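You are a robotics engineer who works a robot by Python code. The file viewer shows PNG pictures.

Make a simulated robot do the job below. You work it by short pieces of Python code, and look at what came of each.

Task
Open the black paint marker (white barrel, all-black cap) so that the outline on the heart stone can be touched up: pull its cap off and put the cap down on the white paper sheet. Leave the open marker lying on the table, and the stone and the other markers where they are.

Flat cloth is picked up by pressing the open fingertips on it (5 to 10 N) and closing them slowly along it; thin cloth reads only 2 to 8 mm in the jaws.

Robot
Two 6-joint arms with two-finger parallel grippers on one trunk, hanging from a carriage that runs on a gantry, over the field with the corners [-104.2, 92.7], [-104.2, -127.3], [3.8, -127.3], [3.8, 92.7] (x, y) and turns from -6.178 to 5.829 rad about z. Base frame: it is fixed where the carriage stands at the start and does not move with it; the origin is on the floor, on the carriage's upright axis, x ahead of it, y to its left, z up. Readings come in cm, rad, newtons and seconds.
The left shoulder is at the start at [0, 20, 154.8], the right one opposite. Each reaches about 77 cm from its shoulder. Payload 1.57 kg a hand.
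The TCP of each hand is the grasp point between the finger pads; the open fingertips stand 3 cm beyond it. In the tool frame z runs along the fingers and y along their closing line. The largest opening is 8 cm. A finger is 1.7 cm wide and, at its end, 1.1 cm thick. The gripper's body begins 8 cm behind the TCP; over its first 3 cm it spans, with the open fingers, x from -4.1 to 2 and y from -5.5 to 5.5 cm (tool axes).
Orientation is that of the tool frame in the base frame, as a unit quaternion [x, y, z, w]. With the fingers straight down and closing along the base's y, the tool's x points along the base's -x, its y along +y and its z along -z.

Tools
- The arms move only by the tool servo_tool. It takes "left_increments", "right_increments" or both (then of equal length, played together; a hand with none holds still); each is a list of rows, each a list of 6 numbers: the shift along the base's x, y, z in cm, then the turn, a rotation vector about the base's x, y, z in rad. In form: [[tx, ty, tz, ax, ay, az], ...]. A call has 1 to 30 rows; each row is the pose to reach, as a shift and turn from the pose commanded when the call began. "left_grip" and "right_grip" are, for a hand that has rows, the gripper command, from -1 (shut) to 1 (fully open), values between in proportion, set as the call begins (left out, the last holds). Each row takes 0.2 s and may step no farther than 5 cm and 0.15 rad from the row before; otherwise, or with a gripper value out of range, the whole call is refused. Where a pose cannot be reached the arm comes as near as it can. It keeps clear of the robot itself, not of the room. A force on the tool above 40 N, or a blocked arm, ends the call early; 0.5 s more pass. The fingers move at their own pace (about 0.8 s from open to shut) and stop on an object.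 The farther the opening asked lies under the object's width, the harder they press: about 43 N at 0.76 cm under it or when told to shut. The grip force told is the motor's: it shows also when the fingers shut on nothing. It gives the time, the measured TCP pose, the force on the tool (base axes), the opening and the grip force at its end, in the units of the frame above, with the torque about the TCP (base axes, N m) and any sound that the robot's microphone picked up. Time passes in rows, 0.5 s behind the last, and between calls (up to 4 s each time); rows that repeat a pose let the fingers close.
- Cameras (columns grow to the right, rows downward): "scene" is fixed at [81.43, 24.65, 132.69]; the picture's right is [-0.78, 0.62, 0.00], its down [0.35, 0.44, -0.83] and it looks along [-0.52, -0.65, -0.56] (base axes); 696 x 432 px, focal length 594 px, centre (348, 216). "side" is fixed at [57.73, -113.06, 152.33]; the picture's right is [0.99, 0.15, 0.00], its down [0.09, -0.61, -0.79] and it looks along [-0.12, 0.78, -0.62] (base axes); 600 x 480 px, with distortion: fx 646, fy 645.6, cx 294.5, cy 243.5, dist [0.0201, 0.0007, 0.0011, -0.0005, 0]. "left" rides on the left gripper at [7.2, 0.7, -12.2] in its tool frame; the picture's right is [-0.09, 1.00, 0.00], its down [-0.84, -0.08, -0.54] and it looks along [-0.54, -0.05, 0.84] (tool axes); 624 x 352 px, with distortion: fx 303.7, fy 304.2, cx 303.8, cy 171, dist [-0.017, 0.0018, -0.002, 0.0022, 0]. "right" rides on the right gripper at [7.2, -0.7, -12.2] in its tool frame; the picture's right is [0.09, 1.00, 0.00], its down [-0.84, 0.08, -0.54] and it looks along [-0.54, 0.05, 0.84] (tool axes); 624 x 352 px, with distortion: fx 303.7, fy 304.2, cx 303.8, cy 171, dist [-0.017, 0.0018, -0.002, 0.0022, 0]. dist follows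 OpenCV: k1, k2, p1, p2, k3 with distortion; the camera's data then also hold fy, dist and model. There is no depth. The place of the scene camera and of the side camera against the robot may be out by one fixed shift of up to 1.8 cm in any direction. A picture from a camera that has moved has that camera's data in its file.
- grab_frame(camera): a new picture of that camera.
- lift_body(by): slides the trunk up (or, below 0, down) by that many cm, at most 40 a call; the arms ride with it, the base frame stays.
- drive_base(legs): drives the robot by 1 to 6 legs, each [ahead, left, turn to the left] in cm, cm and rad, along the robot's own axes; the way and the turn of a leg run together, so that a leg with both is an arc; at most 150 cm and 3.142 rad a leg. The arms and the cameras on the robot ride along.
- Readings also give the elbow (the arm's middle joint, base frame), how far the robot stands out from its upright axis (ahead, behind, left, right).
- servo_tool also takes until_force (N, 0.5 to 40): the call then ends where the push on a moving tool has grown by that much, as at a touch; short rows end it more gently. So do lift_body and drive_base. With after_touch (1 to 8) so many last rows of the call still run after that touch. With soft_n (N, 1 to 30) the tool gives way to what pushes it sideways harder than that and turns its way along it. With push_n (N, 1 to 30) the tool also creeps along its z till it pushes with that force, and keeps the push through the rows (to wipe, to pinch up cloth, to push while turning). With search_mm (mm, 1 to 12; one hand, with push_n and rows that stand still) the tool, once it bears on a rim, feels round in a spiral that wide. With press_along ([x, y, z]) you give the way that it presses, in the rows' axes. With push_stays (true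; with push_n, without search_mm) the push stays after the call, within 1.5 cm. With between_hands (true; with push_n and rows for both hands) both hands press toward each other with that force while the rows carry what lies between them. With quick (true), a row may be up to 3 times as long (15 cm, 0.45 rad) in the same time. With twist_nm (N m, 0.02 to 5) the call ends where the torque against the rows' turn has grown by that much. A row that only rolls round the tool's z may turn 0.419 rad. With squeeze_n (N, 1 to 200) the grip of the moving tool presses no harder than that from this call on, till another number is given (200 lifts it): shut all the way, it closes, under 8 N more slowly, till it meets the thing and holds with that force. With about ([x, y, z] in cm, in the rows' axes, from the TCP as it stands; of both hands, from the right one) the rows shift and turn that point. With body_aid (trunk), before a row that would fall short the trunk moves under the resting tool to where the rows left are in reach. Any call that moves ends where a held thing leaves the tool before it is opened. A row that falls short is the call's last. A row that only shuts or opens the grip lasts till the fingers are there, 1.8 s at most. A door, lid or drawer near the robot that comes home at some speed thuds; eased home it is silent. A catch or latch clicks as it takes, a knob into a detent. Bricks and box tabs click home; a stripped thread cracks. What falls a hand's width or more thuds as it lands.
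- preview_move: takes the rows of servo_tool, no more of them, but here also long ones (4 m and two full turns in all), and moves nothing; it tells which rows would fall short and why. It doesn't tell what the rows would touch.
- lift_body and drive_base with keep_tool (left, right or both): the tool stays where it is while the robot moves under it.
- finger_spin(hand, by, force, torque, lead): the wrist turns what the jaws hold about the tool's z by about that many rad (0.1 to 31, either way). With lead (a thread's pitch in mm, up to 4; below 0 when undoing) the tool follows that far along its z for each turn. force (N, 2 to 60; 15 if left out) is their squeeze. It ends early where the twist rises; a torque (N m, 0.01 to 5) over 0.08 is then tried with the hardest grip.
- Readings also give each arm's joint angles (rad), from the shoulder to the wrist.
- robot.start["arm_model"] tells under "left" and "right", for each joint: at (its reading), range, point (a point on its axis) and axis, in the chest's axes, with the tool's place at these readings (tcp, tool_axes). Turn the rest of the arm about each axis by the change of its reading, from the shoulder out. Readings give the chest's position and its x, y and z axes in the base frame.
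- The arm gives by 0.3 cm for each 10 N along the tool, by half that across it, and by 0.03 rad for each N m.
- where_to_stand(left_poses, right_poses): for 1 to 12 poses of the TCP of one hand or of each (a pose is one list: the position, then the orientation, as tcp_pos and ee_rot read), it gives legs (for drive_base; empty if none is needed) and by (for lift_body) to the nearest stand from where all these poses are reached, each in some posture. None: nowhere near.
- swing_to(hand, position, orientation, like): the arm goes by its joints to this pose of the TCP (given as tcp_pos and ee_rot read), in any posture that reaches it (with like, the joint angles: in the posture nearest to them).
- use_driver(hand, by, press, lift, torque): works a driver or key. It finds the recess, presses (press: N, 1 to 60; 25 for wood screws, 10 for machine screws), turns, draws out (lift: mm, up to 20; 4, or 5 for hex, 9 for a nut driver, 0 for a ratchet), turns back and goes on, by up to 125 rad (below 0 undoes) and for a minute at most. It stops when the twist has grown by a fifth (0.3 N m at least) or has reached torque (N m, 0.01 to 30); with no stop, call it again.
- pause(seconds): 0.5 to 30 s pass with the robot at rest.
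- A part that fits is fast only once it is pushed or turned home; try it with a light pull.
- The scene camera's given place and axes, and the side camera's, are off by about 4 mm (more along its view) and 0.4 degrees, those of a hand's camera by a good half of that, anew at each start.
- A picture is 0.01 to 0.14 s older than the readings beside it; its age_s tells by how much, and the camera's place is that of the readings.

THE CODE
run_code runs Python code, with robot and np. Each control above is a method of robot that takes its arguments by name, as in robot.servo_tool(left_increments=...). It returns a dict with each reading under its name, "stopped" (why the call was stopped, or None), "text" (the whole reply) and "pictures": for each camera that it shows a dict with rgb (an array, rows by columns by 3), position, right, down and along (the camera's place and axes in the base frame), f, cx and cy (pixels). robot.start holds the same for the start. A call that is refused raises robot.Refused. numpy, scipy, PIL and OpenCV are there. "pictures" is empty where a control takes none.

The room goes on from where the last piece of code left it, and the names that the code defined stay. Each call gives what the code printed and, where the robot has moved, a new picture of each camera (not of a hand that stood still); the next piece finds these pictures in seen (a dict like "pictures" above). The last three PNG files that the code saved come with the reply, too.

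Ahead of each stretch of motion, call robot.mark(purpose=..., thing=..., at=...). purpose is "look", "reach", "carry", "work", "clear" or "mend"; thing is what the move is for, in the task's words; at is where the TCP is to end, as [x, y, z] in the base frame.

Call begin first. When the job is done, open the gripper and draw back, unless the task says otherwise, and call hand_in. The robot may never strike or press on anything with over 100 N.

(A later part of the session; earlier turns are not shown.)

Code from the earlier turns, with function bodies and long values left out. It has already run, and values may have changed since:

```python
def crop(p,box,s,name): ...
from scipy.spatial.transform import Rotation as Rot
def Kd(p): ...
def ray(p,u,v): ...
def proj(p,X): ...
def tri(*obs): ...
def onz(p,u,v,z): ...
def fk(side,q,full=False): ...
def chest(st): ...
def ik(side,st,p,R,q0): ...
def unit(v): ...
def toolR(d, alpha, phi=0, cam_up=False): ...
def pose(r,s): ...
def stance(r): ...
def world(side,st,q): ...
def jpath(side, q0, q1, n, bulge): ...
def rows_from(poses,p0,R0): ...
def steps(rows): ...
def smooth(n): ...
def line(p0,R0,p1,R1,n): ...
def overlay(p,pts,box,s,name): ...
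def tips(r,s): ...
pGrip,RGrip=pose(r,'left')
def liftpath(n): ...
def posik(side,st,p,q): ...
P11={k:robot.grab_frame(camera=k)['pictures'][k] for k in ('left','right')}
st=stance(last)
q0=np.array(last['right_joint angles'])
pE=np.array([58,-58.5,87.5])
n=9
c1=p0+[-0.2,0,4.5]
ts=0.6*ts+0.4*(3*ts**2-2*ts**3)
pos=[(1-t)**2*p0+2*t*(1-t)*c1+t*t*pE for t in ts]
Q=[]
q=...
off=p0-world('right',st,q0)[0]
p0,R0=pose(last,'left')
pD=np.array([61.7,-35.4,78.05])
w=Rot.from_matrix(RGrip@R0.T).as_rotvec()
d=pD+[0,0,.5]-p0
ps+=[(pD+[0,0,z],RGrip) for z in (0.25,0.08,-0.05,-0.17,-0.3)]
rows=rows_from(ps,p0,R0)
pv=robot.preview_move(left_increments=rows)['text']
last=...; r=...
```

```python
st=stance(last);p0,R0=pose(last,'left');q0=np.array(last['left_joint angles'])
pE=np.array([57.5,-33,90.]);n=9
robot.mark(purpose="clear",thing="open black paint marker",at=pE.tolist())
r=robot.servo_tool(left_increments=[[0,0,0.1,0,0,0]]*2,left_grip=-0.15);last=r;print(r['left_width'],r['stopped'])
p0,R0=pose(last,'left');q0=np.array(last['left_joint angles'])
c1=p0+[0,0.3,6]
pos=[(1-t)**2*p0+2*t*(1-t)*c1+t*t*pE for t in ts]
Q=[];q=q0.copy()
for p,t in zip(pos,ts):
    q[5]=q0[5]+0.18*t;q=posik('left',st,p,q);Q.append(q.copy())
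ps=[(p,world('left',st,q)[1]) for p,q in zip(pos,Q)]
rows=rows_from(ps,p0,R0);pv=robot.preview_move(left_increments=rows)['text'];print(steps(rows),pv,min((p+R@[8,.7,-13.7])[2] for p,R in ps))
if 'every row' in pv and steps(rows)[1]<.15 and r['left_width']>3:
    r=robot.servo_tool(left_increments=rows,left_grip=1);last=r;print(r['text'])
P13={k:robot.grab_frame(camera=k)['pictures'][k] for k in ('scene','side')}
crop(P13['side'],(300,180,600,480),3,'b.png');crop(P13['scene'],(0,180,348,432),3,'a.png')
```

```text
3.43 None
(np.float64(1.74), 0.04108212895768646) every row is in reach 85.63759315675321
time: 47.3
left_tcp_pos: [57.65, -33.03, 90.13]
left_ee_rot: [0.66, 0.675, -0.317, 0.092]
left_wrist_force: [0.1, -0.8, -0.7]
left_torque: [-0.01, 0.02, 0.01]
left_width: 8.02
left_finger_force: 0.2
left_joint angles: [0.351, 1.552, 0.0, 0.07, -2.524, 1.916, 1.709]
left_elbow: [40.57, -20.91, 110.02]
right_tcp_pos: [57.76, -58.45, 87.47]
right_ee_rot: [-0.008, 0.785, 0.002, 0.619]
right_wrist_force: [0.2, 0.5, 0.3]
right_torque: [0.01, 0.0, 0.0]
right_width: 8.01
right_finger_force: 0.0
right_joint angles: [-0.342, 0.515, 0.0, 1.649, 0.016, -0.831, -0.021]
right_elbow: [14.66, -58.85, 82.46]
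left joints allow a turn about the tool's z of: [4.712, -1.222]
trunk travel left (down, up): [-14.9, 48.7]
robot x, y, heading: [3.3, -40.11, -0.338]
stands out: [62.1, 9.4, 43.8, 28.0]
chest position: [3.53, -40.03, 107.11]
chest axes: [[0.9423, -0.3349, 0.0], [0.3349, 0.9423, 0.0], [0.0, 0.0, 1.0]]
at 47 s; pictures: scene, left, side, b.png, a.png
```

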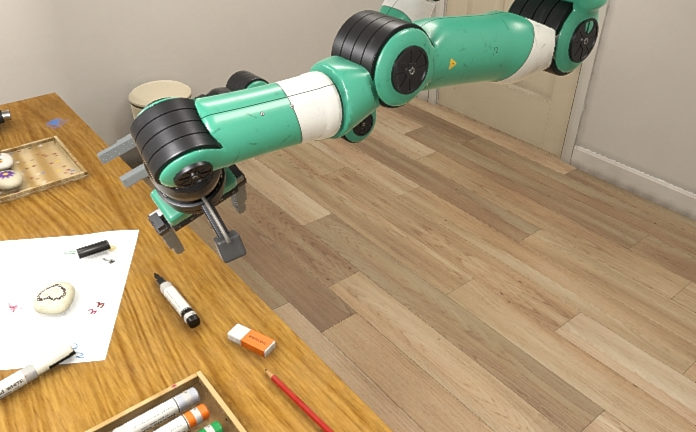

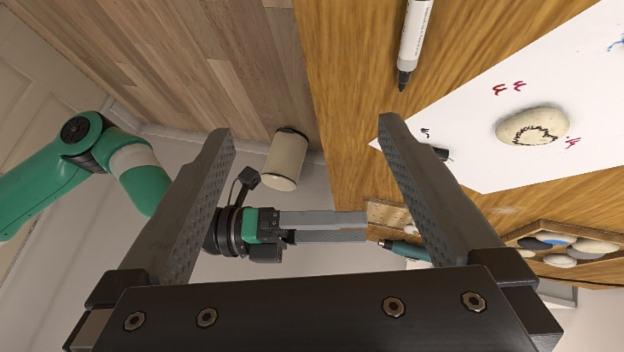

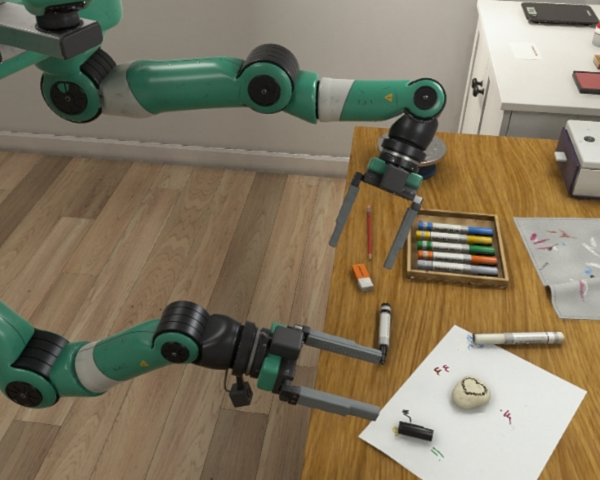

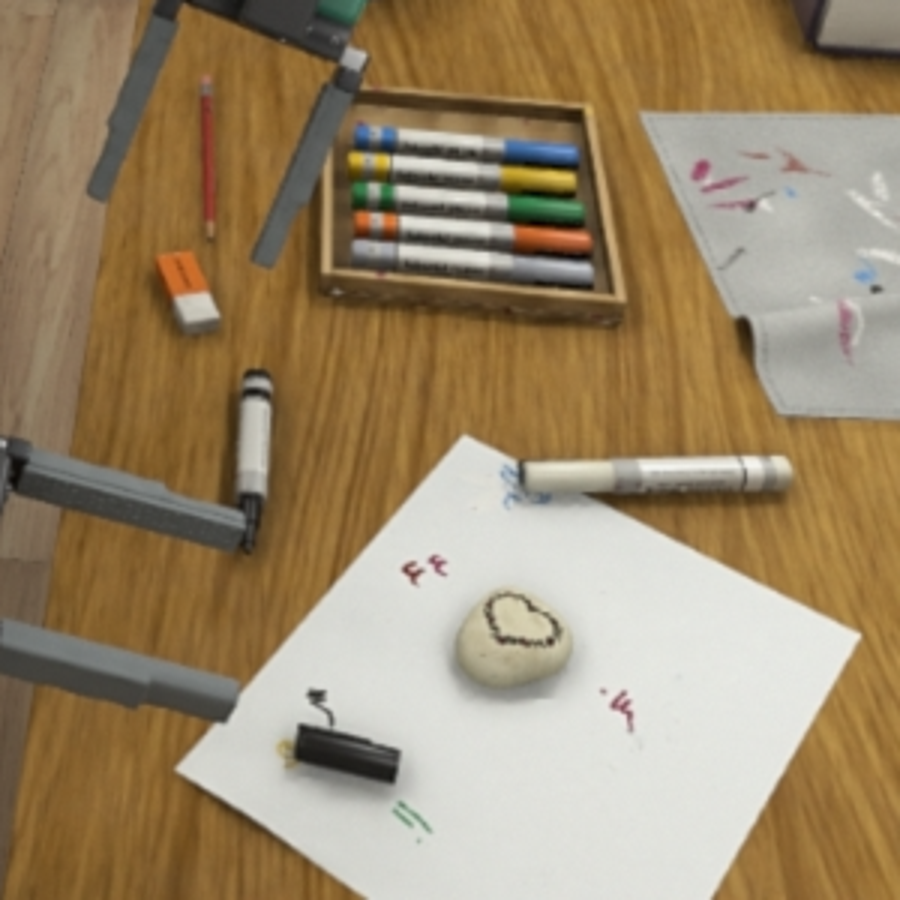

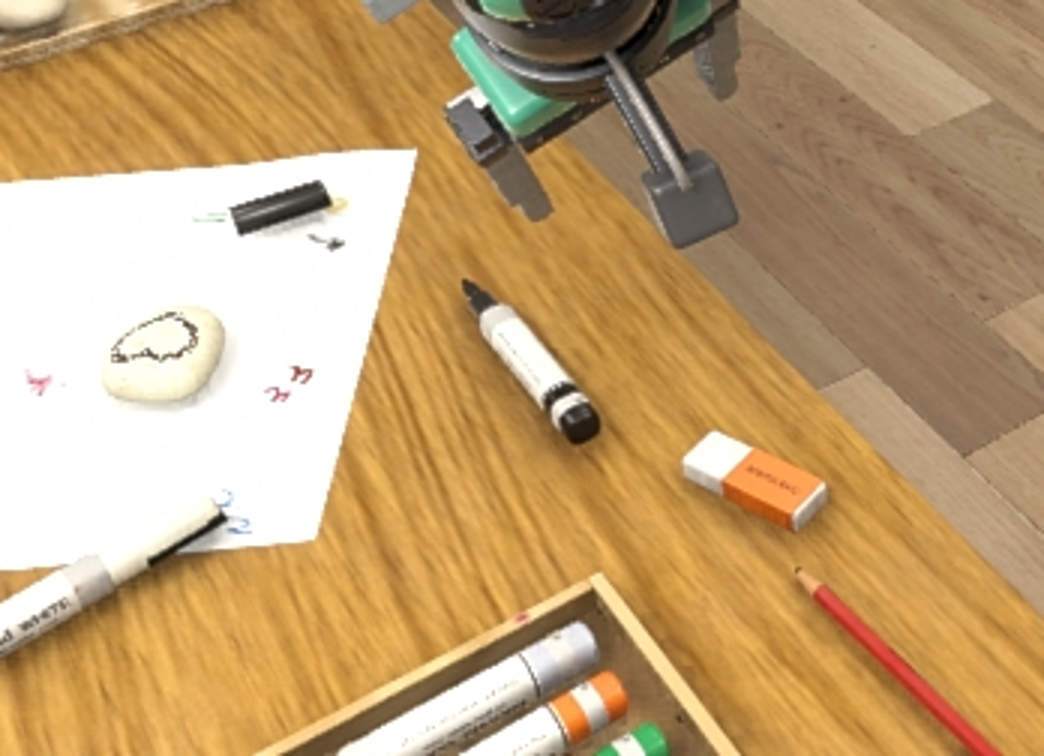

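Request:
hand_in()

```text
Handed in.
```

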